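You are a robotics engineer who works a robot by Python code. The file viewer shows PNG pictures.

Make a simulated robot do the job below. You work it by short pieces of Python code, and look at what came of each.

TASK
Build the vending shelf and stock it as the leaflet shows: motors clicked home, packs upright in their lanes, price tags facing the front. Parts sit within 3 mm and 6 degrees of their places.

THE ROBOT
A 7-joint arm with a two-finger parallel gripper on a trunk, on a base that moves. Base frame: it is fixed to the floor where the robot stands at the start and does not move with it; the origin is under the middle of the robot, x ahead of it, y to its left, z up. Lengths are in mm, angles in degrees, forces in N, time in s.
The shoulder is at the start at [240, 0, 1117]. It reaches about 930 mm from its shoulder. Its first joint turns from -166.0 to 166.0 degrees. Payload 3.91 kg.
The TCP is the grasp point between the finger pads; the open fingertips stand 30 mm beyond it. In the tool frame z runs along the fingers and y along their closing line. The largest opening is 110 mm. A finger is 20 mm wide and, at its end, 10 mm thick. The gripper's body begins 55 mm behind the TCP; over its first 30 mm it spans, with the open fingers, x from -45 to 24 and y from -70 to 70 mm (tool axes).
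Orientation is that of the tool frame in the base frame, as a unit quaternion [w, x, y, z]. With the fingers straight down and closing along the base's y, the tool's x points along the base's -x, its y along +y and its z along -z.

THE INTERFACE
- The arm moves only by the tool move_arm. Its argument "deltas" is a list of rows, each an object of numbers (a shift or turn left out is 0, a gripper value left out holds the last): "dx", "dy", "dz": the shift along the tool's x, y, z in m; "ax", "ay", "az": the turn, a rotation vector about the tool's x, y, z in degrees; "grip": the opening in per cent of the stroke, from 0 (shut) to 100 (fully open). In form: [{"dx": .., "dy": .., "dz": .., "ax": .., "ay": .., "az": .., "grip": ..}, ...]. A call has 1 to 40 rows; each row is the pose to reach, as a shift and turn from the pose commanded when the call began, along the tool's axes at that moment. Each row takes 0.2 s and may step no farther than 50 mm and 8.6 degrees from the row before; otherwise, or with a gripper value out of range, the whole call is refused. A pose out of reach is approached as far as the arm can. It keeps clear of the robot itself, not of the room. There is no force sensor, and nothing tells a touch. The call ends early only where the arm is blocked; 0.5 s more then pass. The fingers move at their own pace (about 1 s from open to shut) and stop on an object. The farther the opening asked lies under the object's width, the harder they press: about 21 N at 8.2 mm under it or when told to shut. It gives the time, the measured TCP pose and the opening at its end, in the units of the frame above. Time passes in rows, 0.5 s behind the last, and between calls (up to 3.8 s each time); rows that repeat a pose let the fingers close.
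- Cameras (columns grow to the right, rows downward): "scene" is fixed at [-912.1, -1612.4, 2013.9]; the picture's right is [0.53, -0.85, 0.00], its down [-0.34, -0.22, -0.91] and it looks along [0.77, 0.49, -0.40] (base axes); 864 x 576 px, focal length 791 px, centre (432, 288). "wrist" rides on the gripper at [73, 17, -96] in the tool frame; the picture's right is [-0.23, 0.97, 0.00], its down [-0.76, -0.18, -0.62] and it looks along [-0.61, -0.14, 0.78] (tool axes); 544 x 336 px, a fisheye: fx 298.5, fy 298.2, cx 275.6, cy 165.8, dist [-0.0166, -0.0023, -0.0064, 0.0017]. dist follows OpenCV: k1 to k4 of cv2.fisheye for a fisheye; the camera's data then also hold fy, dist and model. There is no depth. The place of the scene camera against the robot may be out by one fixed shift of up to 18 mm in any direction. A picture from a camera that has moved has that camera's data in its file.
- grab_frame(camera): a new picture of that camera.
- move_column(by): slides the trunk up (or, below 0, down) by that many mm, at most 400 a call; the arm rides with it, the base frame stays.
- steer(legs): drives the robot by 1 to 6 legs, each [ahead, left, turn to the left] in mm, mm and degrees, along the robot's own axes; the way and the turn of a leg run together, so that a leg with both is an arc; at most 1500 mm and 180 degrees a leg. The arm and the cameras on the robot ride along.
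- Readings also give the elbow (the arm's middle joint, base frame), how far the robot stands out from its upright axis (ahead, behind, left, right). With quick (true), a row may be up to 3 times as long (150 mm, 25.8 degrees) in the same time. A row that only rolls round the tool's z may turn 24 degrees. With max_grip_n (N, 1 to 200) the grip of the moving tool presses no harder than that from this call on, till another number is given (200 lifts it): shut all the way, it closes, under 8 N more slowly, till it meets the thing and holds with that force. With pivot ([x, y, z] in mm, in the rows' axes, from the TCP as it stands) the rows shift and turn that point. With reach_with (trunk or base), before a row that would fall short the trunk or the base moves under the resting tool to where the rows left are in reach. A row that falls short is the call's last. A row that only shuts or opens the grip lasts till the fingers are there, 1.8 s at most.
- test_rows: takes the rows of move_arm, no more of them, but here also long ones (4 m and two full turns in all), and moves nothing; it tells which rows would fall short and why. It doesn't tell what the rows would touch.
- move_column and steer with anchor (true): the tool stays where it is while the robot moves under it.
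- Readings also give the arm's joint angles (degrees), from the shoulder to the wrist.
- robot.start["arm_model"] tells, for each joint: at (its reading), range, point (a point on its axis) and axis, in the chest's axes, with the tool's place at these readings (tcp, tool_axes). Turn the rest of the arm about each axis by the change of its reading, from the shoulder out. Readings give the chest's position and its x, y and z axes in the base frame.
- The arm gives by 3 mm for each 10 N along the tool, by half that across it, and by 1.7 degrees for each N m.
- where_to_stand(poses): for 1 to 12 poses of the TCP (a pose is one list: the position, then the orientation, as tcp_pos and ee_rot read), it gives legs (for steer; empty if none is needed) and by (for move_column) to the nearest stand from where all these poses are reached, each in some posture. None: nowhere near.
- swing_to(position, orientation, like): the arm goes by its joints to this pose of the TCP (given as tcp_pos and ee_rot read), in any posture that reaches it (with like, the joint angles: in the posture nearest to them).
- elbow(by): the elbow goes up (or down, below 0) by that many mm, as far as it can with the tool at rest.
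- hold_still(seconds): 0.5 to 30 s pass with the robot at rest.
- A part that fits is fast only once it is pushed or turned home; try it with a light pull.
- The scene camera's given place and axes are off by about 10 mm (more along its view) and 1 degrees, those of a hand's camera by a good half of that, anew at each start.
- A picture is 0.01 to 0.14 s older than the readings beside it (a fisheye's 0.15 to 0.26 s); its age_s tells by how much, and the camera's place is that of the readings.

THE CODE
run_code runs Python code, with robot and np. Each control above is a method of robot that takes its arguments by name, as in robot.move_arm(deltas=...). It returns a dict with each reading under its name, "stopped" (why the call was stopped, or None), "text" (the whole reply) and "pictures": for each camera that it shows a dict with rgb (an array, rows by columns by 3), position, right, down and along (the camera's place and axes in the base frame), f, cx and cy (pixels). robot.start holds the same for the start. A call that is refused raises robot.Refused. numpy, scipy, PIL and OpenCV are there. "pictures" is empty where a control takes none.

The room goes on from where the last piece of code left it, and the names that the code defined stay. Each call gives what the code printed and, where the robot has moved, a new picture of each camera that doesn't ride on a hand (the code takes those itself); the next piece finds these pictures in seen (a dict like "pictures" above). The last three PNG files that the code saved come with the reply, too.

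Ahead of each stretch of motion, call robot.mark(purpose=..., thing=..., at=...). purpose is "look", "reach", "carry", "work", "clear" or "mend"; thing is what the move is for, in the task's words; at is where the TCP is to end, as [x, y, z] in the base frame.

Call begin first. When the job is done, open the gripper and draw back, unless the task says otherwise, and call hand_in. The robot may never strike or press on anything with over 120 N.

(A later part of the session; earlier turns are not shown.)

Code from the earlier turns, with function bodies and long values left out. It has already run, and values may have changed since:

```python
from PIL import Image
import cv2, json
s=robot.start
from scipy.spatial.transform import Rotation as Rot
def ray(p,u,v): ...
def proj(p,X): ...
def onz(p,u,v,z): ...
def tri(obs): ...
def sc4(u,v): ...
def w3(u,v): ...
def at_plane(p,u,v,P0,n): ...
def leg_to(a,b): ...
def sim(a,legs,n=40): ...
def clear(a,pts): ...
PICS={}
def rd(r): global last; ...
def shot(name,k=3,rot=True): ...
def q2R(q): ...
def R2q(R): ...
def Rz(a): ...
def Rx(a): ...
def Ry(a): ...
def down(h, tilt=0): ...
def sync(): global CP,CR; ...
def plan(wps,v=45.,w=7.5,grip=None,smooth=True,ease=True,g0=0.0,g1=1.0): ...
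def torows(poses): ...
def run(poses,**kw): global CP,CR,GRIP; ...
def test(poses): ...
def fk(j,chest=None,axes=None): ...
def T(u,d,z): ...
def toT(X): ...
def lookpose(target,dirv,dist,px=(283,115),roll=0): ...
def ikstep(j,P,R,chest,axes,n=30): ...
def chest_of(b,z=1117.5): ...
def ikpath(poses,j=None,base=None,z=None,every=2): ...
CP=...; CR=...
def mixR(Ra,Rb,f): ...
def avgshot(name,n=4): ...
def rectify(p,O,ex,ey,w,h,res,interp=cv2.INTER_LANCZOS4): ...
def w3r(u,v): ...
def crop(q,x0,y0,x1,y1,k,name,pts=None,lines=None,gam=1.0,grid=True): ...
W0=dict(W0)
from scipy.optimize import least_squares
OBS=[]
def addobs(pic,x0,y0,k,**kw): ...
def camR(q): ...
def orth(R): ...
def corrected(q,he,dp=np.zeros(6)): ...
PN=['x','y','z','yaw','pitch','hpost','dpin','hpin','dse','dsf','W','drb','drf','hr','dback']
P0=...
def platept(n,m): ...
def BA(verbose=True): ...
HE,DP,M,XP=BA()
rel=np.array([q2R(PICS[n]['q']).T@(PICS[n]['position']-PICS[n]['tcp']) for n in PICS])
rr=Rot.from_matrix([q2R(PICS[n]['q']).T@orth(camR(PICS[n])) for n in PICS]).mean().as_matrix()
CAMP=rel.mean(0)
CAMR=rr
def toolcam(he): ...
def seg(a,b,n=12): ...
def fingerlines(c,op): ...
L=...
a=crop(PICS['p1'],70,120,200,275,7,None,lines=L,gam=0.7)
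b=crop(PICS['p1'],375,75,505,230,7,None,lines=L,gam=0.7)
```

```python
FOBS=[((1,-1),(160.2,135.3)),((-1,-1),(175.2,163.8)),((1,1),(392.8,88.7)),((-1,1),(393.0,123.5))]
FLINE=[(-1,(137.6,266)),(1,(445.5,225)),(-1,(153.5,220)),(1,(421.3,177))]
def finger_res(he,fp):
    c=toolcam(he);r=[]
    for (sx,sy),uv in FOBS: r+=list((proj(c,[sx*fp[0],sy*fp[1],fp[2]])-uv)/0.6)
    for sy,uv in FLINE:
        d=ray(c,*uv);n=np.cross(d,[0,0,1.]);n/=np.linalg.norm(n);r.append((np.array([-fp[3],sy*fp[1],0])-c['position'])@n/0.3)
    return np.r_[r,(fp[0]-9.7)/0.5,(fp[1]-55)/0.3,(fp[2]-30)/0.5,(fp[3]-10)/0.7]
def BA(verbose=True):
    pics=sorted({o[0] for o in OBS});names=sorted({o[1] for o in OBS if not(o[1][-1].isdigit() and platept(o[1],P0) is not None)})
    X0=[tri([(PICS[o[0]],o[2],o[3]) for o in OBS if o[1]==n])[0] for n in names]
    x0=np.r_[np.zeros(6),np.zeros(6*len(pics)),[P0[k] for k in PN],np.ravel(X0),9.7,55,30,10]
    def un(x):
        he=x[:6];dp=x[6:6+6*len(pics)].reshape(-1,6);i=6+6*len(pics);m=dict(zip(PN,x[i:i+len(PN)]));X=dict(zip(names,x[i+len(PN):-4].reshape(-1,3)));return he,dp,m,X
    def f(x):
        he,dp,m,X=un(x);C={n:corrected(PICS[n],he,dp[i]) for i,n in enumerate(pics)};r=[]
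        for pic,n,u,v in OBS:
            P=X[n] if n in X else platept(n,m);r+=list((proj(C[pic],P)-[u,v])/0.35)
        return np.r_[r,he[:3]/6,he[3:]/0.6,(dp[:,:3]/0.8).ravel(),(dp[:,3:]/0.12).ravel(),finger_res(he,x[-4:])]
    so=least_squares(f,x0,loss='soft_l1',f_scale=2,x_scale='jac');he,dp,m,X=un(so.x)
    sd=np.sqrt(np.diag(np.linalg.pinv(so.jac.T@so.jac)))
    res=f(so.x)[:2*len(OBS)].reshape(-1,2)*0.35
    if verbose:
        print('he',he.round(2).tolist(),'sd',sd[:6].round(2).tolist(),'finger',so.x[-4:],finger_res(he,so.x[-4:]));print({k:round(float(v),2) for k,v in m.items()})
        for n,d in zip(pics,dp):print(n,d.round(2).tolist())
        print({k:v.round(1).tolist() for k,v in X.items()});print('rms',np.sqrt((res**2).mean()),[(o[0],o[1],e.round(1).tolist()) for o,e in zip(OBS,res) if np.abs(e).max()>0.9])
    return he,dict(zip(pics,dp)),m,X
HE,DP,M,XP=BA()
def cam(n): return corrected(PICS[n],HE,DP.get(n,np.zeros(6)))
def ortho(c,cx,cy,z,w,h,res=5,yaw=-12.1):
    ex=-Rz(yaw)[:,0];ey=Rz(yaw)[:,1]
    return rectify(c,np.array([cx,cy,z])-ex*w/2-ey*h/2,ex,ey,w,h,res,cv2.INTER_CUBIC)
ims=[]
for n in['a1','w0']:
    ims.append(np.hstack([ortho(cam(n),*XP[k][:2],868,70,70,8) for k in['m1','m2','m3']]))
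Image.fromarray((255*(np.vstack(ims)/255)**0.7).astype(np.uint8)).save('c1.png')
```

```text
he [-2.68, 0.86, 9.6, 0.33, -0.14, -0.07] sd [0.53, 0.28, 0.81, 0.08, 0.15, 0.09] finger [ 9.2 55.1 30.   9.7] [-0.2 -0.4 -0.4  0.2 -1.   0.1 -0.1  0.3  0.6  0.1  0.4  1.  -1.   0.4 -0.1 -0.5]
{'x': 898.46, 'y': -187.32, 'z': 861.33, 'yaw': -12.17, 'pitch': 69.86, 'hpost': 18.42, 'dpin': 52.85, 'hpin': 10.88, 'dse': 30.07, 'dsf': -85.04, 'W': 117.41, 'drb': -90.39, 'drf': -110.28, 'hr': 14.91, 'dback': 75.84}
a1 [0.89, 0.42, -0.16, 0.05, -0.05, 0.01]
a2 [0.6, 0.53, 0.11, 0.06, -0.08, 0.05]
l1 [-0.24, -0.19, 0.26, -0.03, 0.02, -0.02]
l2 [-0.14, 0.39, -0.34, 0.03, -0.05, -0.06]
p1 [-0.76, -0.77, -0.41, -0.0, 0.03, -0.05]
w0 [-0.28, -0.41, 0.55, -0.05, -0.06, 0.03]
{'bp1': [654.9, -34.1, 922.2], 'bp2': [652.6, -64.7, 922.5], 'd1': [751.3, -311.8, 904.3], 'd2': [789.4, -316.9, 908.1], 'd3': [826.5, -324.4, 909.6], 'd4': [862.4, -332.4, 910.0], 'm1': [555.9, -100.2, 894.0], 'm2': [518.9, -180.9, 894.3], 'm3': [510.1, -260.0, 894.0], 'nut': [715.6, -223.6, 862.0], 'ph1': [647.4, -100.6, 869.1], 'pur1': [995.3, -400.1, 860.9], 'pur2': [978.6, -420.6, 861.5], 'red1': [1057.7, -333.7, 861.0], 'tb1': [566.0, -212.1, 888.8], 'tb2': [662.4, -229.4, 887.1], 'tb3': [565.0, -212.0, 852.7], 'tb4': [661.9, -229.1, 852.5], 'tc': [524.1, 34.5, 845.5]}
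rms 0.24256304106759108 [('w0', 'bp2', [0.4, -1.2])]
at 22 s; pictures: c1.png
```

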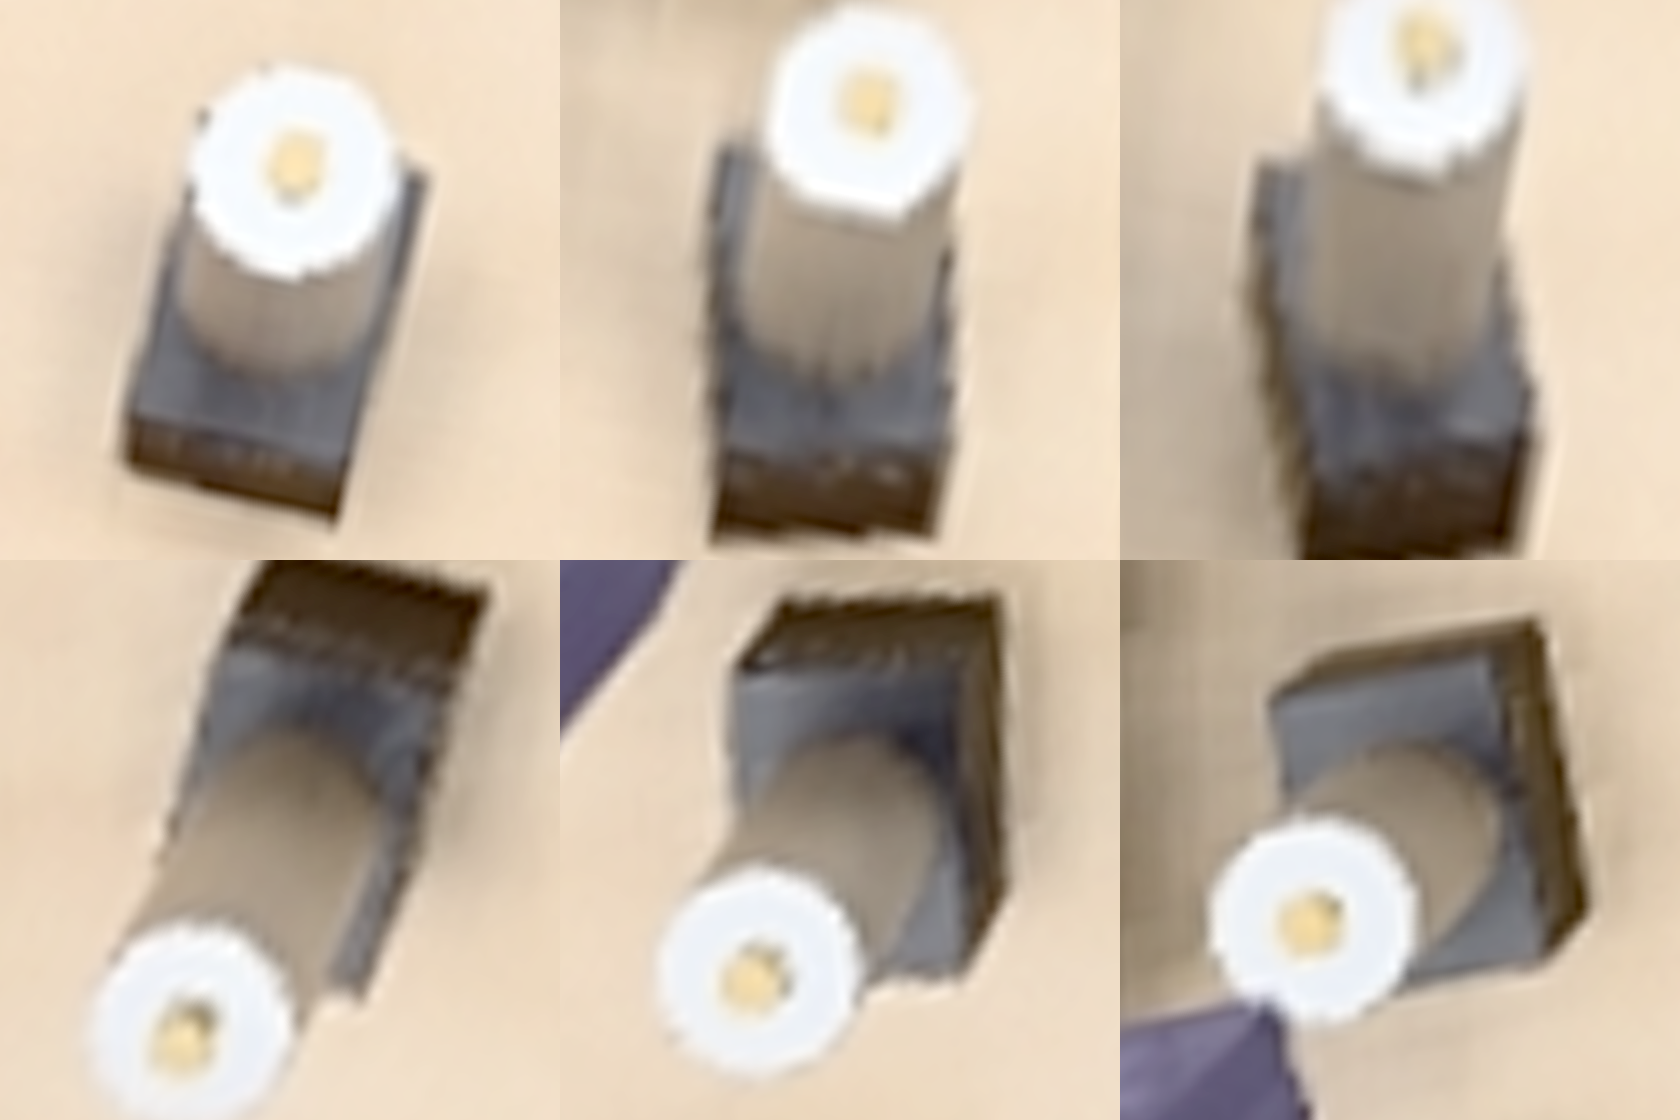

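```python
from scipy.ndimage import map_coordinates, gaussian_filter
# primitive: (kind, centre, half sizes, R, use_edges)
def box(O,R,x,y,z,use=True): 
    lo=np.array([x[0],y[0],z[0]],float);hi=np.array([x[1],y[1],z[1]],float);return ('b',O+R@((lo+hi)/2),np.abs(hi-lo)/2,R,use)
def cyl(O,R,r,z,use=True): return ('c',O+R@np.array([0,0,(z[0]+z[1])/2]),np.array([r,r,(z[1]-z[0])/2]),R,use)
def occluded(prims,C,X,eps=0.35):
    D=X-C;L=np.linalg.norm(D,axis=1);D=D/L[:,None];occ=np.zeros(len(X),bool)
    for k,c,h,R,_ in prims:
        hh=h-eps*0.3
        if (hh<=0).any(): continue
        o=R.T@(C-c);d=D@R
        with np.errstate(divide='ignore',invalid='ignore'):
            t1=(-hh-o)/d;t2=(hh-o)/d;lo=np.minimum(t1,t2);hi=np.maximum(t1,t2)
            if k=='b': tn=lo.max(1);tf=hi.min(1)
            else:
                a=d[:,0]**2+d[:,1]**2;b=o[0]*d[:,0]+o[1]*d[:,1];cc=o[0]**2+o[1]**2-hh[0]**2;ds=b*b-a*cc;sq=np.sqrt(np.maximum(ds,0))
                tn=np.maximum((-b-sq)/a,lo[:,2]);tf=np.where(ds>0,np.minimum((-b+sq)/a,hi[:,2]),-1)
        occ|=(tn<tf)&(tn>0)&(tn<L-eps)
    return occ
def samples(prims,c,step=2.5):
    C=c['position'];out=[]
    for i,(k,cen,h,R,use) in enumerate(prims):
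        if use is False: continue
        o=R.T@(C-cen);pxmm=c['f']/np.linalg.norm(o)
        if k=='b':
            for a in range(3):
                b,d=[(1,2),(0,2),(0,1)][a]
                if h[a]<0.3: continue
                n=max(1,int(2*h[a]*pxmm/step))
                for sb in(-1,1):
                    for sd in(-1,1):
                        if not(sb*o[b]>h[b] or sd*o[d]>h[d]): continue
                        if use=='top' and not(a!=2 and sd==1): continue
                        if use=='nobot' and a!=2 and sd==-1: continue
                        for t in (np.arange(n)+.5)/n*2-1:
                            if n>2 and (1-abs(t))*h[a]*pxmm<1.5: continue
                            l=np.zeros(3);l[a]=t;l[b]=sb;l[d]=sd;tg=np.zeros(3);tg[a]=1;out.append((i,l,tg))
        else:
            n=max(8,int(2*np.pi*h[0]*pxmm/step))
            for a in np.arange(n)/n*2*np.pi:
                tg=np.array([-np.sin(a),np.cos(a),0]);out.append((i,np.array([np.cos(a),np.sin(a),1]),tg))
            if use!='top':
                rho=np.hypot(o[0],o[1])
                if rho>h[0]:
                    for sg in(-1,1):
                        a=np.arctan2(o[1],o[0])+sg*np.arccos(h[0]/rho);n=max(1,int(2*h[2]*pxmm*0.6/step))
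                        for t in (np.arange(n)+.5)/n*2-1: out.append((i,np.array([np.cos(a),np.sin(a),t]),np.array([0,0,1.])))
    return np.array([o[0] for o in out]),np.array([o[1] for o in out]),np.array([o[2] for o in out])
def spts(prims,I,Lc):
    Cn=np.array([p[1] for p in prims])[I];H=np.array([p[2] for p in prims])[I];R=np.array([p[3] for p in prims])[I]
    return Cn+np.einsum('nij,nj->ni',R,Lc*H),R
def toolpose(c):
    tc=toolcam(HE);Rt=camR(c)@camR(tc).T;return c['position']-Rt@tc['position'],Rt
def handprims(c,op):
    P,R=toolpose(c);o=[]
    for sg in(-1,1):
        o+=[box(P,R,(-11,11),(sg*(op/2-0.7),sg*(op/2+11)),(-60,31),False),box(P,R,(-11,12),(sg*op/2,sg*(op/2+17)),(-60,8),False)]
    return o
def bodymask(uv): return uv[:,1]<np.interp(uv[:,0],[0,60,140,230,330,400,480,510,544],[300,250,262,258,244,229,192,190,240])
def visible(prims,c,others=()):
    I,Lc,Tg=samples(prims,c);X,R=spts(prims,I,Lc);uv=proj(c,X)
    ok=(uv[:,0]>4)&(uv[:,0]<539)&(uv[:,1]>3)&bodymask(uv)&~occluded(list(prims)+list(others)+handprims(c,c.get('op',110)),c['position'],X)
    t=proj(c,X+0.3*np.einsum('nij,nj->ni',R,Tg))-uv;t/=np.maximum(np.linalg.norm(t,axis=1),1e-9)[:,None]
    return I[ok],Lc[ok],uv[ok],t[ok]
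def findedges(c,uv,t,rad,thr=5):
    if '_f' not in c: c['_f']=c['rgb'].astype(float)
    n=np.c_[-t[:,1],t[:,0]];ss=np.arange(-rad-1,rad+1.01,0.25);prof=0
    for w in(-1,0,1):
        Q=uv[:,None,:]+ss[None,:,None]*n[:,None,:]+w*t[:,None,:]
        prof=prof+np.stack([map_coordinates(c['_f'][...,k],[Q[...,1],Q[...,0]],order=1,mode='nearest') for k in range(3)],-1)/3
    g=np.linalg.norm(prof[:,6:]-prof[:,:-6],axis=2)/1.5/np.sqrt(3);s2=ss[3:-3]
    g=gaussian_filter(g,(0,1.0));pk=np.zeros_like(g,bool);pk[:,1:-1]=(g[:,1:-1]>=g[:,:-2])&(g[:,1:-1]>g[:,2:])
    sc_=np.where(pk&(g>thr),np.sqrt(g)*np.exp(-0.5*(s2/(rad*0.6))**2),0);k=sc_.argmax(1);ar=np.arange(len(k));ok=sc_[ar,k]>0;k=np.clip(k,1,g.shape[1]-2)
    a,b,d=g[ar,k-1],g[ar,k],g[ar,k+1];off=s2[k]+0.25*np.clip(0.5*(a-d)/np.minimum(a-2*b+d,-1e-6),-1,1)
    return ok,uv+off[:,None]*n,n,np.clip(b/20,0.3,1)
def fit(model,x0,cams,sig,rads=(4,3,2,1.5),others=(),camfn=None,verbose=True,extra=None):
    # model(x)->prims ; camfn(x,i)->camera i ; sig: prior sigmas (dict), params not in sig are fixed
    x=dict(x0);keys=list(sig);cf=camfn or (lambda x,i:cams[i])
    for rad in rads:
        pr=model(x);data=[]
        for i in range(len(cams)):
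            c=cf(x,i);I,Lc,uv,t=visible(pr,c,others)
            if len(I)==0: data.append(None);continue
            ok,e,n,w=findedges(c,uv,t,rad);data.append((I[ok],Lc[ok],e[ok],n[ok],w[ok]))
        def f(v,pri=True):
            y=dict(x);y.update(zip(keys,v));pr=model(y);r=[]
            for i,d in enumerate(data):
                if d is None or len(d[0])==0: continue
                r.append(((proj(cf(y,i),spts(pr,d[0],d[1])[0])-d[2])*d[3]).sum(1)*d[4]/0.4)
            r=np.concatenate(r)
            if not pri: return r
            r=np.sign(r)*np.sqrt(np.log1p(r*r))
            return np.r_[r,[(y[k]-x0[k])/sig[k] for k in keys],extra(y) if extra else []]
        so=least_squares(f,[x[k] for k in keys],x_scale='jac',max_nfev=25,diff_step=None);x.update(zip(keys,map(float,so.x)))
    r=f(so.x,False)*0.4;sd=np.sqrt(np.diag(np.linalg.pinv(so.jac.T@so.jac)))
    if verbose: print('n',len(r),'mad px',round(float(np.median(np.abs(r))),2),'inl',round(float((np.abs(r)<0.6).mean()),2),' '.join(f"{k}={x[k]:.2f}({e:.2f})" for k,e in zip(keys,sd)))
    return x
def overlay(c,prims,name=None,others=(),k=6,win=None,gam=0.85,pad=12):
    I,Lc,uv,t=visible(prims,c,others)
    if win is None: win=(max(0,int(uv[:,0].min())-pad),max(0,int(uv[:,1].min())-pad),min(544,int(uv[:,0].max())+pad),min(336,int(uv[:,1].max())+pad))
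    return crop(c,*win,k,name,lines=[np.array([a-0.6*b,a+0.6*b]) for a,b in zip(uv,t)],gam=gam)
def hcat(ims,name):
    H=max(i.shape[0] for i in ims);Image.fromarray(np.hstack([np.pad(i,((0,H-i.shape[0]),(0,4),(0,0))) for i in ims])).save(name+'.png')
def pose(x): return np.array([x['x'],x['y'],x['z']]),Rz(x['yaw'])@Ry(x.get('ry',0))@Rx(x.get('rx',0))
def motor(x):
    O,R=pose(x);return [box(O,R,(-x['L']/2,x['L']/2),(-x['B']/2,x['B']/2),(0,x['H'])),cyl(O,R,x['r'],(x['H'],x['Hc'])),cyl(O,R,x['rs'],(x['Hc'],x['Hs']),'top')]
MD=dict(L=38,B=28,H=16,r=12,Hc=40,rs=3,Hs=43)
MOT={}
for k,yaw in [('m1',90-12-14),('m2',90-12),('m3',90-12+12)]:
    cs=[cam('a1'),cam('w0')]
    MOT[k]=fit(motor,dict(MD,x=XP[k][0],y=XP[k][1],z=851,yaw=yaw),cs,dict(x=2,y=2,z=3,yaw=5,L=3,B=3,H=3,r=2,Hc=3,Hs=3),rads=(3,2,1.5,1.5))
hcat([overlay(cam('a1'),sum([motor(MOT[k]) for k in MOT],[]),k=6),overlay(cam('w0'),sum([motor(MOT[k]) for k in MOT],[]),k=8)],'c1')
```

```text
n 152 mad px 0.21 inl 0.88 x=555.82(0.11) y=-100.20(0.12) z=848.01(0.77) yaw=62.29(0.35) L=39.37(0.90) B=29.77(0.19) H=17.36(0.57) r=11.74(0.10) Hc=44.84(0.80) Hs=43.00(3.00)
n 164 mad px 0.16 inl 0.85 x=519.07(0.08) y=-181.21(0.10) z=848.25(0.40) yaw=78.71(0.43) L=39.40(0.39) B=29.71(0.20) H=17.52(0.49) r=11.61(0.10) Hc=45.00(0.44) Hs=45.29(0.62)
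n 146 mad px 0.16 inl 0.91 x=510.08(0.09) y=-260.24(0.09) z=848.06(0.36) yaw=88.61(0.56) L=39.56(0.25) B=29.18(0.25) H=17.99(0.46) r=11.58(0.10) Hc=45.19(0.43) Hs=44.79(0.77)
at 22 s; pictures: c1.png
```

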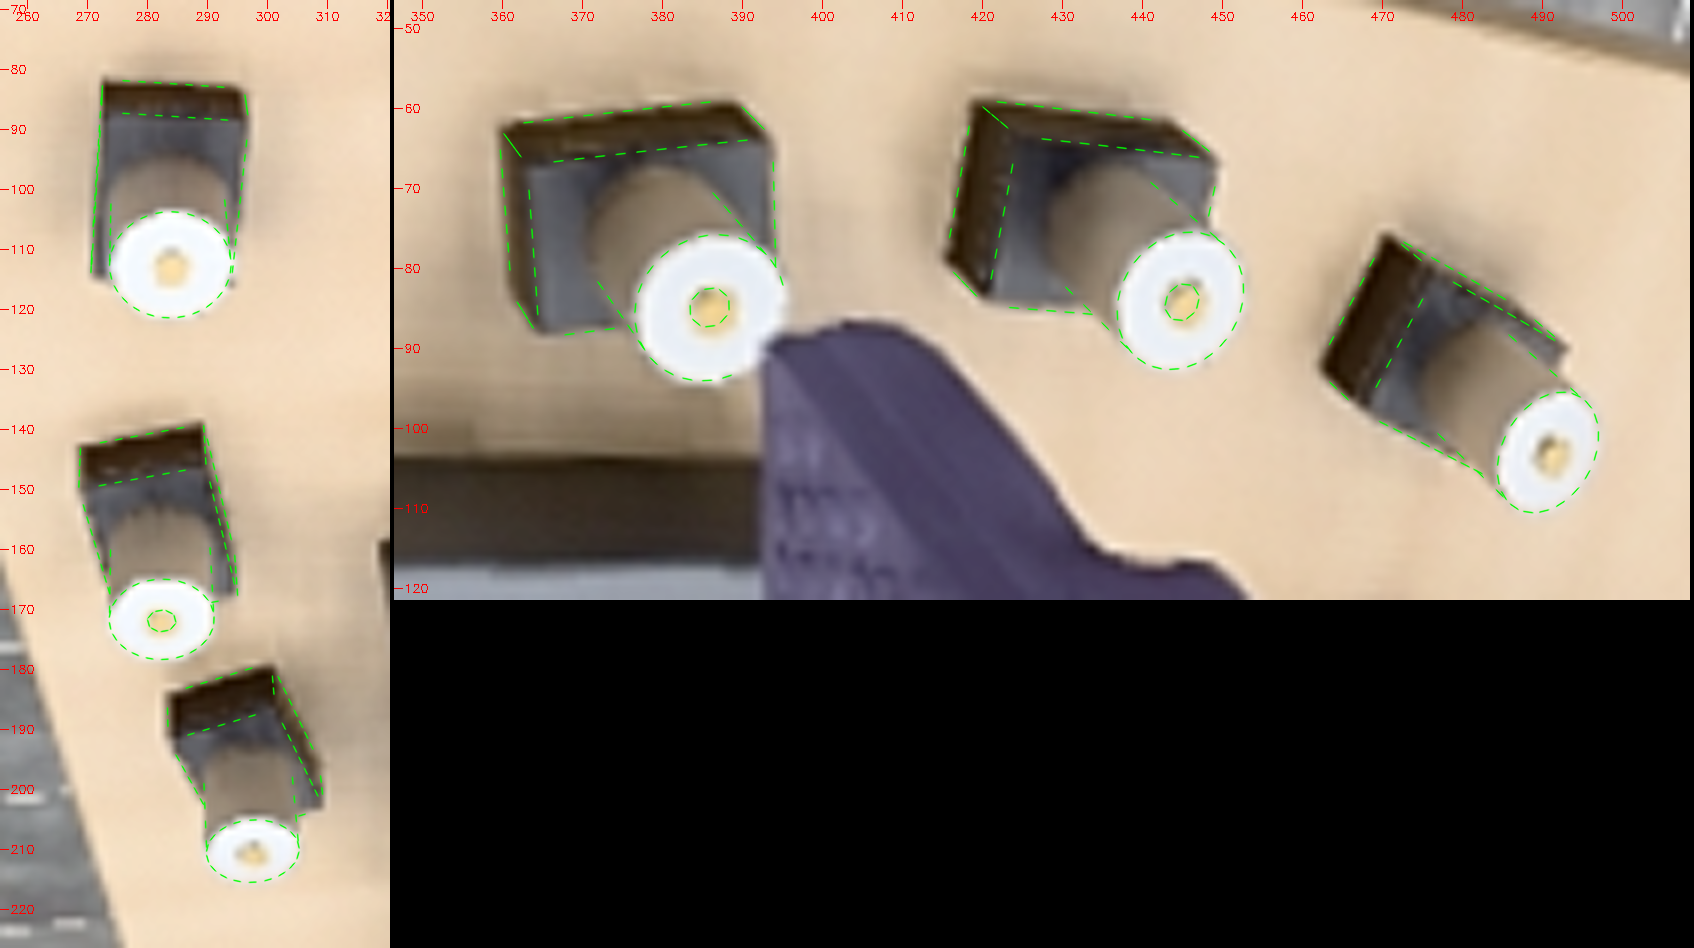

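```python
def plate(x):
    O,R=pose(x);W=x['W'];p=x['pitch'];o=[box(O,R,(-W,W),(-x['db'],x['drb']),(-x['th'],0),'top')]
    s0,s1=x['sy']-x['sw']/2,x['sy']+x['sw']/2
    o+=[box(O,R,(-W,W),(x['drb'],s0),(-x['th'],x['hr']),'top'),box(O,R,(-W,W),(s1,x['drf']),(-x['th'],x['hr']),'top')]
    xs=[-W,-p-x['sl']/2,-p+x['sl']/2,-x['sl']/2,x['sl']/2,p-x['sl']/2,p+x['sl']/2,W]
    for i in range(4): o.append(box(O,R,(xs[2*i],xs[2*i+1]),(s0,s1),(0,x['hr']),'top'))
    for k in(-1,0,1):
        c=k*p
        o.append(box(O,R,(c-x['stw'],c+x['stw']),(-x['dse'],x['dsf']),(0,0.1),'top'))
        o.append(box(O,R,(c-x['pw'],c+x['pw']),(-x['pw'],x['pw']),(0,x['hpost']-3)))
        o.append(box(O,R,(c-x['pt'],c+x['pt']),(-x['pt'],x['pt']),(x['hpost']-3,x['hpost']),'top'))
        o.append(box(O,R,(c-x['nw'],c+x['nw']),(-x['dpin']-x['nw'],-x['dpin']+x['nw']),(0,x['hpin'])))
    for k in(-1.5,-.5,.5,1.5):
        c=k*p
        for sg in(-1,1):
            o.append(box(O,R,(c+sg*x['cg'],c+sg*x['co']),(-x['cb'],-x['cf']),(0,x['hc'])))
            o.append(box(O,R,(c+sg*x['cg'],c+sg*x['co']),(x['ff'],x['drb']),(0,x['hf'])))
        o.append(box(O,R,(c-x['co'],c+x['co']),(-x['cw'],-x['cb']),(0,x['hc'])))
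    return o
PL=dict(x=M['x'],y=M['y'],z=M['z'],yaw=M['yaw'],W=117.5,pitch=70,db=75.9,th=10,drb=90.4,drf=110.3,hr=15,sy=100.4,sw=7.5,sl=46,stw=2.5,dse=30,dsf=85,pw=3.5,pt=3,hpost=18.4,nw=2.4,dpin=52.9,hpin=11,cg=2.5,co=5.3,cb=62,cf=51,cw=65,hc=18,ff=78,hf=15)
c=cam('p1')
Image.fromarray(np.vstack([ortho(c,*(np.array([M['x'],M['y']])+Rz(M['yaw'])[:2,1]*yy),M['z']+h,250,50,7,M['yaw']) for yy,h in[(-58,0),(-58,18),(90,15)]])).save('c2.png')
overlay(c,plate(PL),'c1',k=6)
```

```text
at 22 s; pictures: c2.png, c1.png
```

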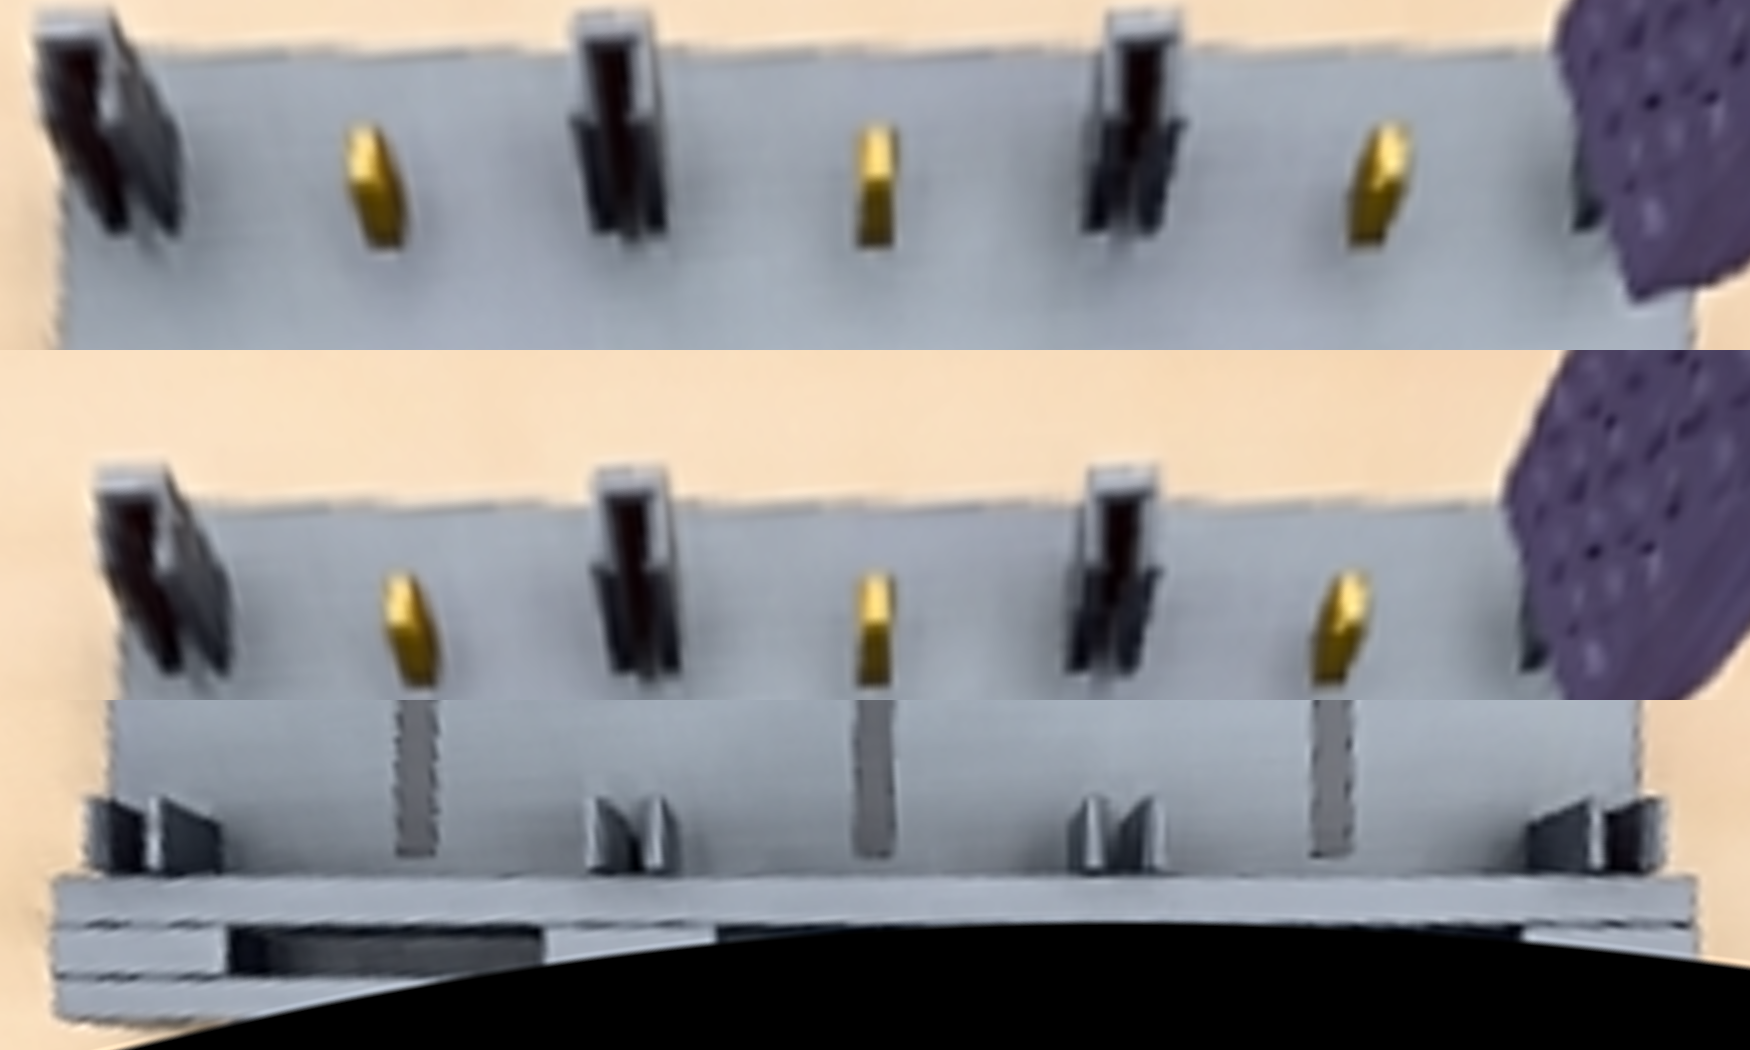

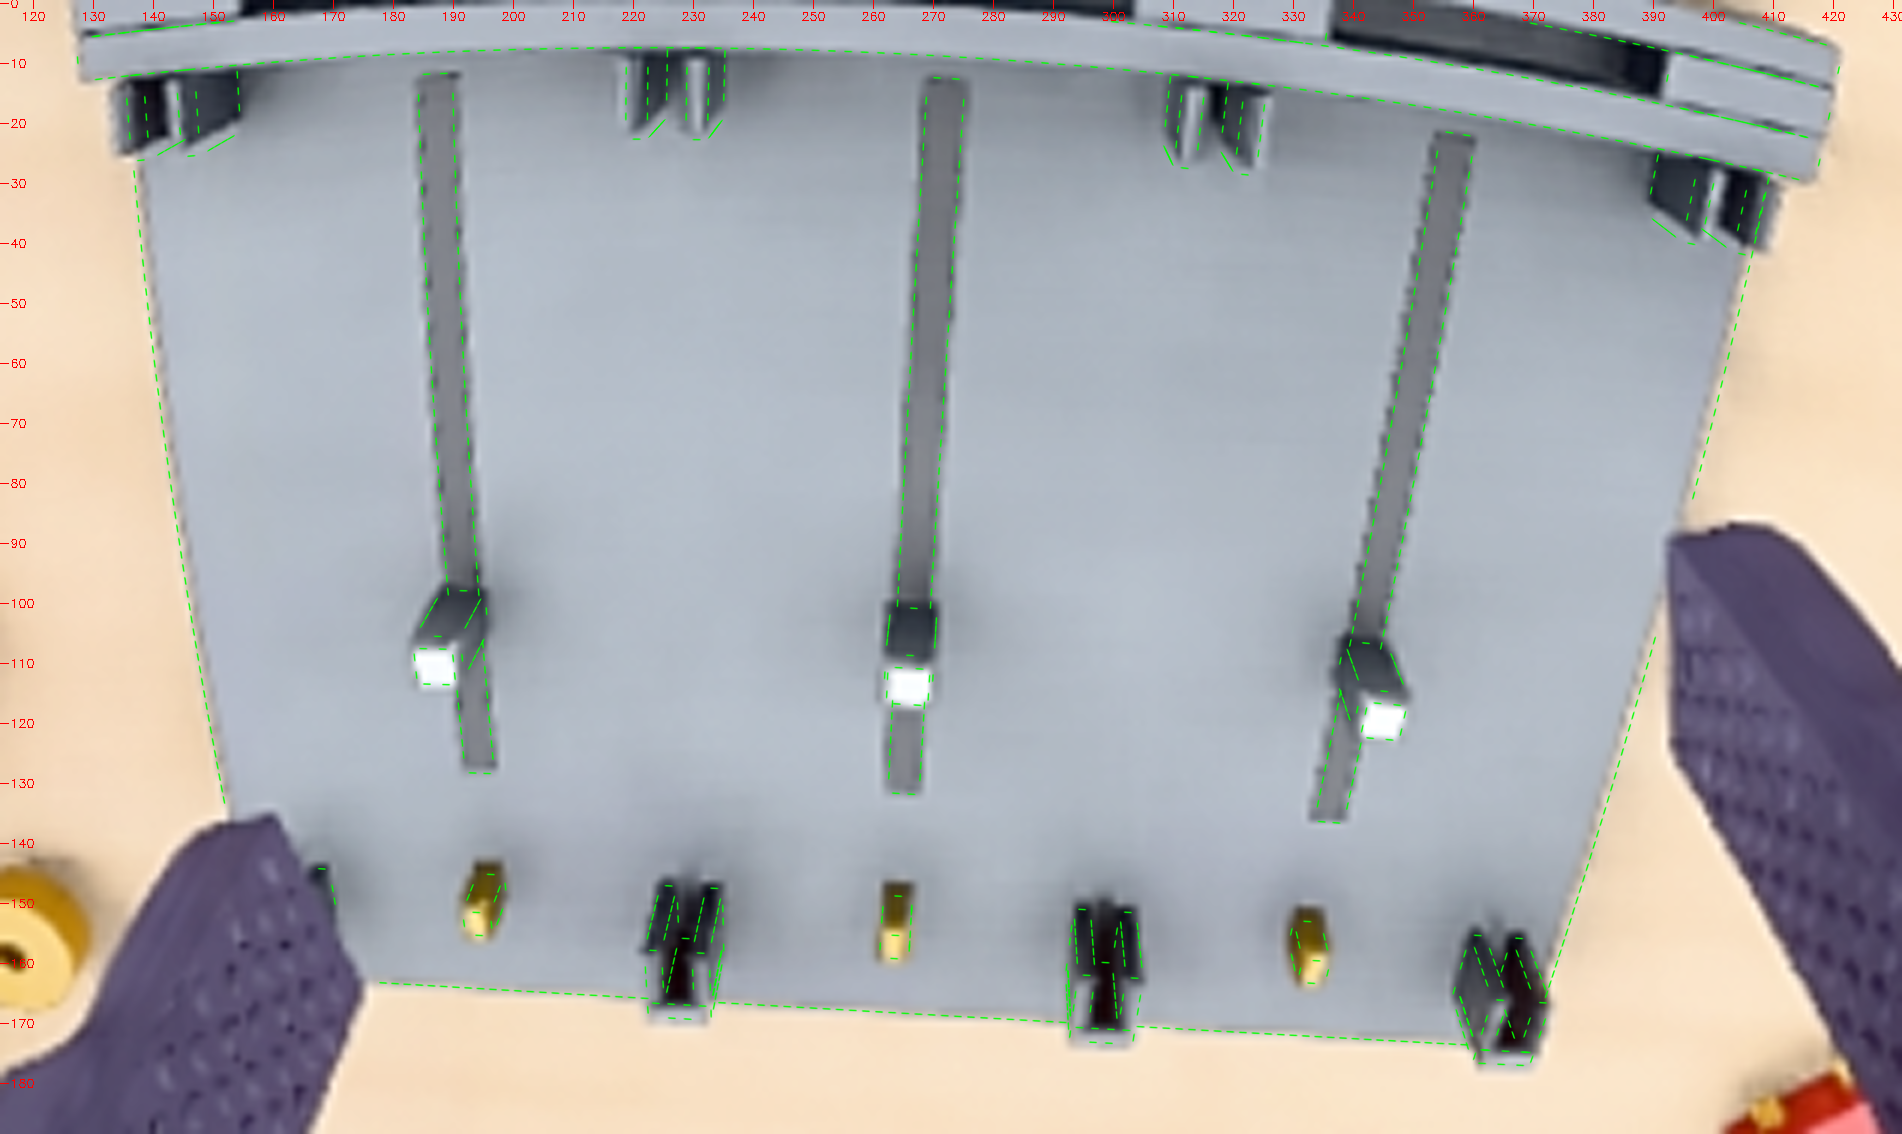

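```python
def plate(x):
    O,R=pose(x);W=x['W'];p=x['pitch'];o=[box(O,R,(-W,W),(-x['db'],x['drb']),(-x['th'],0),'top')]
    s0,s1=x['sy']-x['sw']/2,x['sy']+x['sw']/2
    o+=[box(O,R,(-W,W),(x['drb'],s0),(-x['th'],x['hr']),'top'),box(O,R,(-W,W),(s1,x['drf']),(-x['th'],x['hr']),'top')]
    xs=[-W,-p-x['sl']/2,-p+x['sl']/2,-x['sl']/2,x['sl']/2,p-x['sl']/2,p+x['sl']/2,W]
    for i in range(4): o.append(box(O,R,(xs[2*i],xs[2*i+1]),(s0,s1),(0,x['hr']),'top'))
    for k in(-1,0,1):
        c=k*p
        o.append(box(O,R,(c-x['stw'],c+x['stw']),(-x['dse'],x['dsf']),(0,0.1),'top'))
        o.append(box(O,R,(c-x['pw'],c+x['pw']),(-x['pw'],x['pw']),(0,x['hpost']-3)))
        o.append(box(O,R,(c-x['pt'],c+x['pt']),(-x['pt'],x['pt']),(x['hpost']-3,x['hpost']),'top'))
        o.append(box(O,R,(c-x['nw'],c+x['nw']),(-x['dpin']-x['nl'],-x['dpin']+x['nl']),(0,x['hpin'])))
    for k in(-1.5,-.5,.5,1.5):
        c=k*p
        for sg in(-1,1):
            o.append(box(O,R,(c+sg*x['cg'],c+sg*x['co']),(-x['cb'],-x['cf']),(0,x['hc']),False))
            o.append(box(O,R,(c+sg*x['cg'],c+sg*x['co']),(x['ff'],x['drb']),(0,x['hf']),False))
        o.append(box(O,R,(c-x['co'],c+x['co']),(-x['cw'],-x['cb']),(0,x['hc']),'top'))
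    return o
PL.update(nl=4,dpin=52,hpin=9,pw=3.9)
def shift(c,d):
    dR=Rot.from_rotvec(np.radians(d[3:])).as_matrix();c2=dict(c);c2.update(position=c['position']+np.array(d[:3]),right=dR@c['right'],down=dR@c['down'],along=dR@c['along']);return c2
def prep(c): c['_f']=c['rgb'].astype(float);return c
def fitplate(names,dims=True):
    cs=[prep(cam(n)) for n in names];x0=dict(PL);sig=dict(x=2,y=2,z=2,yaw=1)
    if dims: sig.update({k:1 for k in['W','pitch','db','drb','drf','hr','sy','sw','sl','stw','dse','dsf','pw','pt','hpost','nw','nl','dpin','hpin','cb','cw','hc','co']})
    for i in range(len(cs)):
        for j in range(6): x0[f'c{i}_{j}']=0.;sig[f'c{i}_{j}']=0.7 if j<3 else 0.12
    cf=lambda x,i:shift(cs[i],[x[f'c{i}_{j}'] for j in range(6)])
    x=fit(plate,x0,cs,sig,rads=(2.5,1.5,1.5),camfn=cf)
    return {k:x[k] for k in PL},[cf(x,i) for i in range(len(cs))]
PL,cs=fitplate(['p1','a1','l1','l2','a2'])
print('timer post',tri([(cam('w0'),220+1308/6,50+1008/6),(cam('a1'),*w3(1128,716))]),tri([(cam('w0'),220+1308/6,50+1008/6),(cam('p1'),*w3(37,797))]))
robot.mark(purpose='reach',thing='first motor',at=[556,-100,885])
b0=np.array(last['robot x, y, heading']);b1=np.r_[T(430,-422,0)[:2],-92]
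r=robot.steer(legs=[leg_to(b0,b1)]);rd(r);sync()
def look(name,n=4,save=True):
    robot.grab_frame(camera='wrist');robot.grab_frame(camera='wrist')
    acc=[];
    for _ in range(n):
        q=robot.grab_frame(camera='wrist')['pictures']['wrist'];acc.append(q['rgb'].astype(float))
    q['rgb']=np.clip(np.mean(acc,0)+0.5,0,255).astype(np.uint8);q['tcp']=np.array(last['tcp_pos']);q['q']=np.array(last['ee_rot']);q['op']=last['opening'];q['CP']=CP.copy();q['CR']=CR.copy();PICS[name]=q
    c=prep(cam(name));P,R=toolpose(c)
    print(name,'noise',np.std(acc,0).mean().round(1),'camtool-cmd',(P-CP).round(2).tolist(),np.degrees(Rot.from_matrix(R@CR.T).as_rotvec()).round(2).tolist())
    if save: Image.fromarray(q['rgb']).resize((1632,1008),Image.LANCZOS).save('w.png')
    return c
c=look('b1')
```

```text
n 1779 mad px 0.17 inl 0.91 x=898.72(0.45) y=-187.39(0.47) z=860.69(0.52) yaw=-12.17(0.06) W=117.63(0.15) pitch=70.02(0.09) db=76.89(0.16) drb=90.58(0.16) drf=110.42(0.18) hr=16.28(0.22) sy=100.45(0.16) sw=7.49(0.08) sl=45.31(0.36) stw=3.22(0.03) dse=30.42(0.22) dsf=85.24(0.20) pw=3.97(0.05) pt=3.14(0.08) hpost=19.33(0.20) nw=2.41(0.09) nl=3.78(0.13) dpin=51.89(0.17) hpin=9.47(0.26) cb=62.33(0.34) cw=63.88(0.40) hc=19.58(0.31) co=5.65(0.23) c0_0=-0.21(0.45) c0_1=-0.13(0.43) c0_2=0.85(0.48) c0_3=0.07(0.06) c0_4=-0.15(0.05) c0_5=0.01(0.06) c1_0=0.40(0.59) c1_1=0.29(0.53) c1_2=-0.39(0.56) c1_3=-0.01(0.07) c1_4=-0.01(0.07) c1_5=0.01(0.07) c2_0=0.95(0.60) c2_1=0.08(0.61) c2_2=-0.38(0.61) c2_3=-0.06(0.07) c2_4=-0.01(0.05) c2_5=-0.02(0.06) c3_0=-0.86(0.63) c3_1=-0.19(0.58) c3_2=0.29(0.57) c3_3=-0.09(0.09) c3_4=-0.16(0.06) c3_5=0.05(0.07) c4_0=-0.30(0.56) c4_1=-0.04(0.58) c4_2=-0.29(0.66) c4_3=0.02(0.09) c4_4=0.04(0.09) c4_5=0.06(0.10)
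timer post (array([ 614.5, -230.3, 1006.3]), [4.44954833580351, 4.449548335803433]) (array([ 613.7, -235.5, 1012.3]), [1.3609732707684192, 1.3609732707683033])
{'stopped': None, 'time_s': 23.9, 'tcp_pos': [644.1, -2.3, 1021.1], 'ee_rot': [-0.002, 0.859, 0.511, -0.002], 'opening': 110.0, 'joint angles': [7.0, 97.3, 76.0, 125.1, 75.9, 96.8, 72.6], 'elbow': [918.8, -237.3, 1171.6], 'robot x, y, heading': [1016.1, 352.2, -92.2], 'trunk travel left (down, up)': [-634.0, 49.0], 'chest position': [1011.2, 211.4, 1118.3]}
b1 noise 4.1 camtool-cmd [1.88, -1.74, -0.64] [0.03, 0.01, -0.04]
at 24 s; pictures: scene, w.png
```

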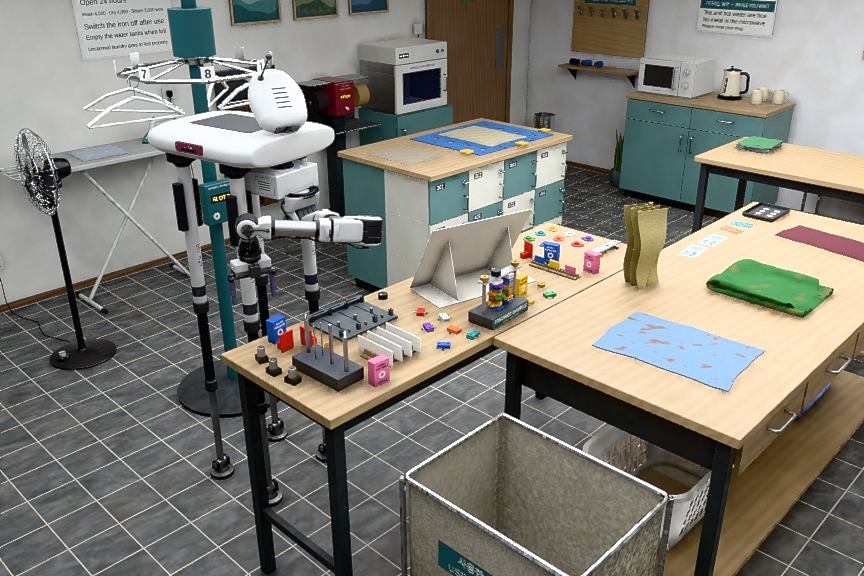

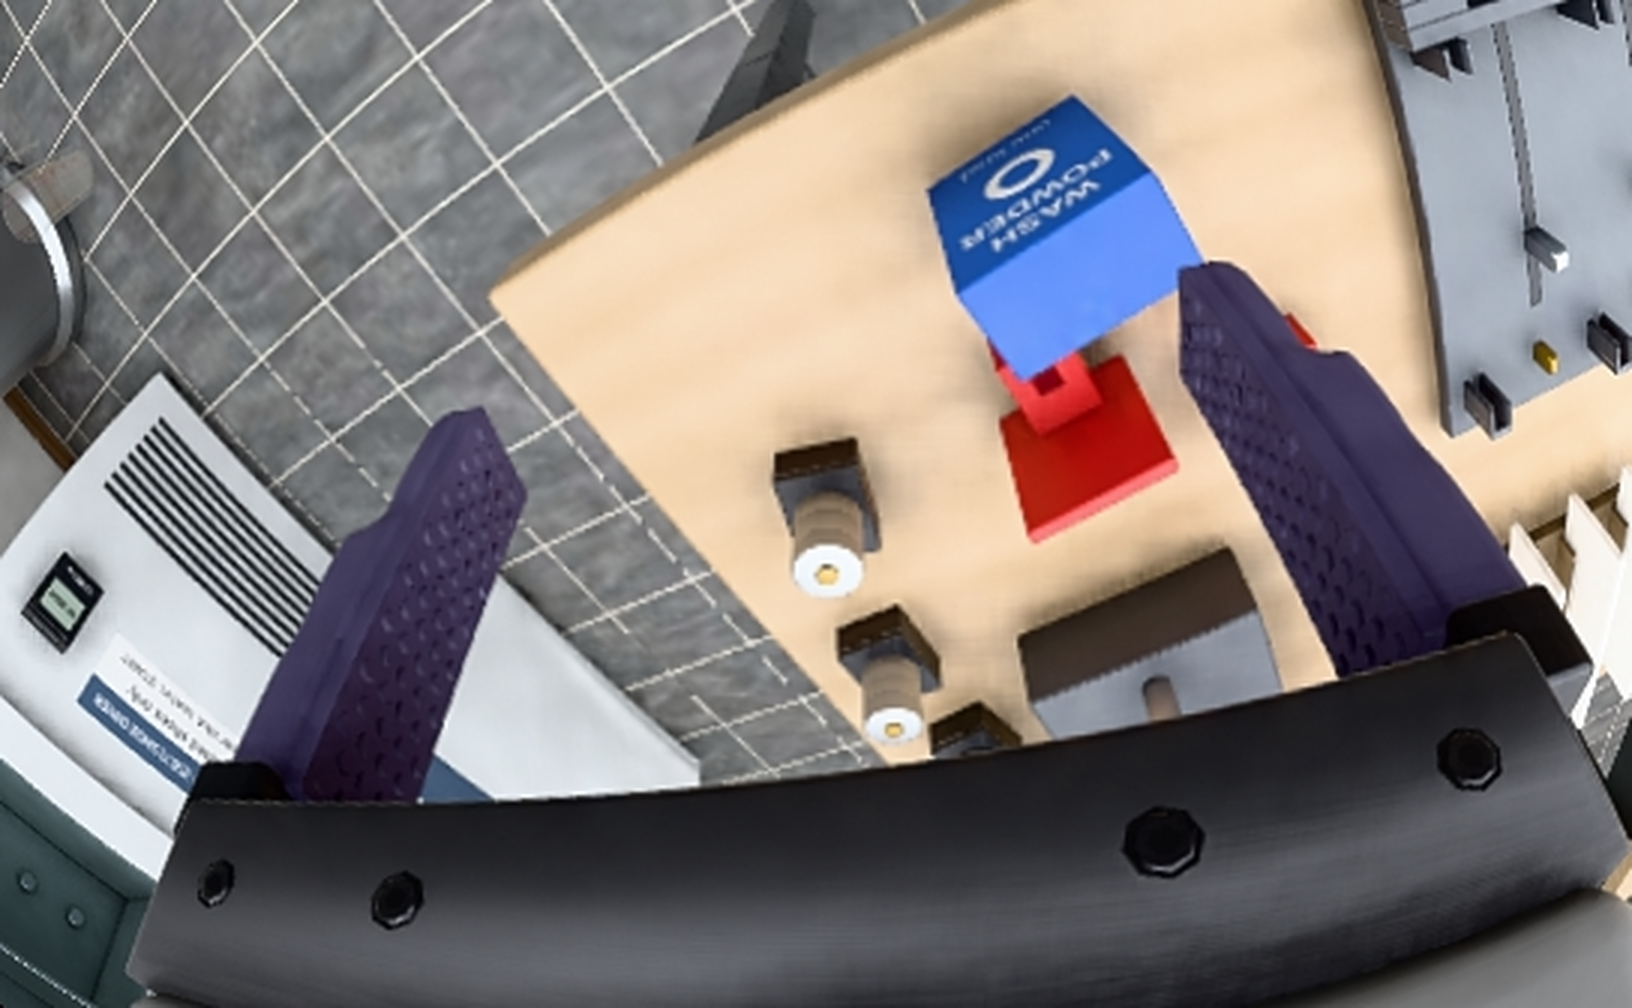

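```python
fr=[robot.grab_frame(camera='wrist')['pictures']['wrist'] for _ in range(5)]
print([round(float(np.abs(f['rgb'].astype(float)-PICS['b1']['rgb']).mean()),1) for f in fr],[round(float(f['rgb'].mean()),1) for f in fr],[f['age_s'] for f in fr],[f['position'].tolist() for f in fr[:2]])
c=look('b1',save=False)
MD=dict(L=39.8,B=29.8,H=18,r=11.7,Hc=45.2,rs=3,Hs=46)
for k in['m1','m2']:
    x=dict(MOT[k]);x.update(MD);x['z']=849
    print(k,MOT[k]['x'],MOT[k]['y']);fit(motor,x,[c],dict(x=3,y=3,z=1,yaw=3),rads=(4,2,1.5))
x=fit(plate,PL,[c],dict(x=3,y=3,z=3,yaw=.3))
```

```text
[6.4, 4.9, 5.9, 5.3, 6.2] [132.3, 121.0, 131.9, 131.3, 119.8] [0.182, 0.182, 0.182, 0.182, 0.182] [[694.6, 50.7, 1115.8], [694.6, 50.7, 1115.8]]
b1 noise 8.5 camtool-cmd [1.88, -1.74, -0.64] [0.03, 0.01, -0.04]
m1 555.816890667729 -100.20036561005445
n 105 mad px 0.22 inl 0.79 x=557.58(0.34) y=-102.33(0.38) z=847.51(0.60) yaw=62.30(0.40)
m2 519.0673474959931 -181.2131014685173
n 87 mad px 0.21 inl 0.92 x=520.17(0.51) y=-183.65(0.70) z=846.90(0.71) yaw=78.00(0.65)
n 209 mad px 0.16 inl 0.98 x=900.28(0.13) y=-189.50(0.23) z=859.33(0.25) yaw=-12.06(0.07)
at 24 s; pictures: none, as the robot has not moved
```

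```python
def rd(r):
    global last
    last=r
    print('t',r['time_s'],'stop',r['stopped'],'tcp',r['tcp_pos'],'op',r['opening'],'j',r['joint angles'],'elb',r['elbow'],'base',r['robot x, y, heading'],'chz',r['chest position'][2])
def G(mm): return mm/110*100
ZT=850.
m=MOT['m1'];h=m['yaw']-180
pa=plan([((m['x']+6,m['y']+8,965),down(h)),((m['x'],m['y'],932),down(h))],grip=G(48),v=40)
r=run(pa);c=look('m1a')
def rel_fit(model,x,c,sig,**kw):
    y=fit(model,x,[c],sig,**kw);P,R=toolpose(c);O,Ro=pose(y)
    print(' in tool frame',(R.T@(O-P)).round(2).tolist());return y
x=dict(MOT['m1']);x.update(MD);x['z']=849.5
y=rel_fit(motor,x,c,dict(x=3,y=3,z=3,yaw=3),rads=(6,3,2,1.5))
y2=rel_fit(motor,y,c,dict(x=3,y=3,z=3,yaw=3,L=.3,B=.3,H=1,Hc=1,r=.5,Hs=2,rs=1),rads=(2,1.5))
overlay(c,motor(y2),'c1',k=8,pad=30)
```

```text
t 25.6 stop None tcp [555.3, -100.8, 932.7] op 48.0 j [11.1, 91.0, 88.0, 103.6, 88.4, 91.6, 91.1] elb [888.4, -229.2, 1124.8] base [1016.1, 352.2, -92.2] chz 1118.3
rows 6 err [-0.5 -0.6  0.7] [0.26, 0.02, -0.28]
m1a noise 1.0 camtool-cmd [-1.13, 0.25, 1.14] [0.19, 0.04, -0.19]
n 221 mad px 0.2 inl 0.85 x=555.82(0.06) y=-100.39(0.07) z=847.64(0.19) yaw=62.88(0.12)
 in tool frame [-0.07, 1.39, 85.49]
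n 221 mad px 0.14 inl 0.9 x=555.98(0.26) y=-100.31(0.30) z=848.02(1.09) yaw=62.86(0.12) L=39.89(0.26) B=29.68(0.18) H=18.69(0.35) Hc=45.11(0.49) r=11.51(0.07) Hs=46.75(0.53) rs=3.08(0.08)
 in tool frame [0.07, 1.49, 85.12]
at 26 s; pictures: scene, w.png, c1.png
```

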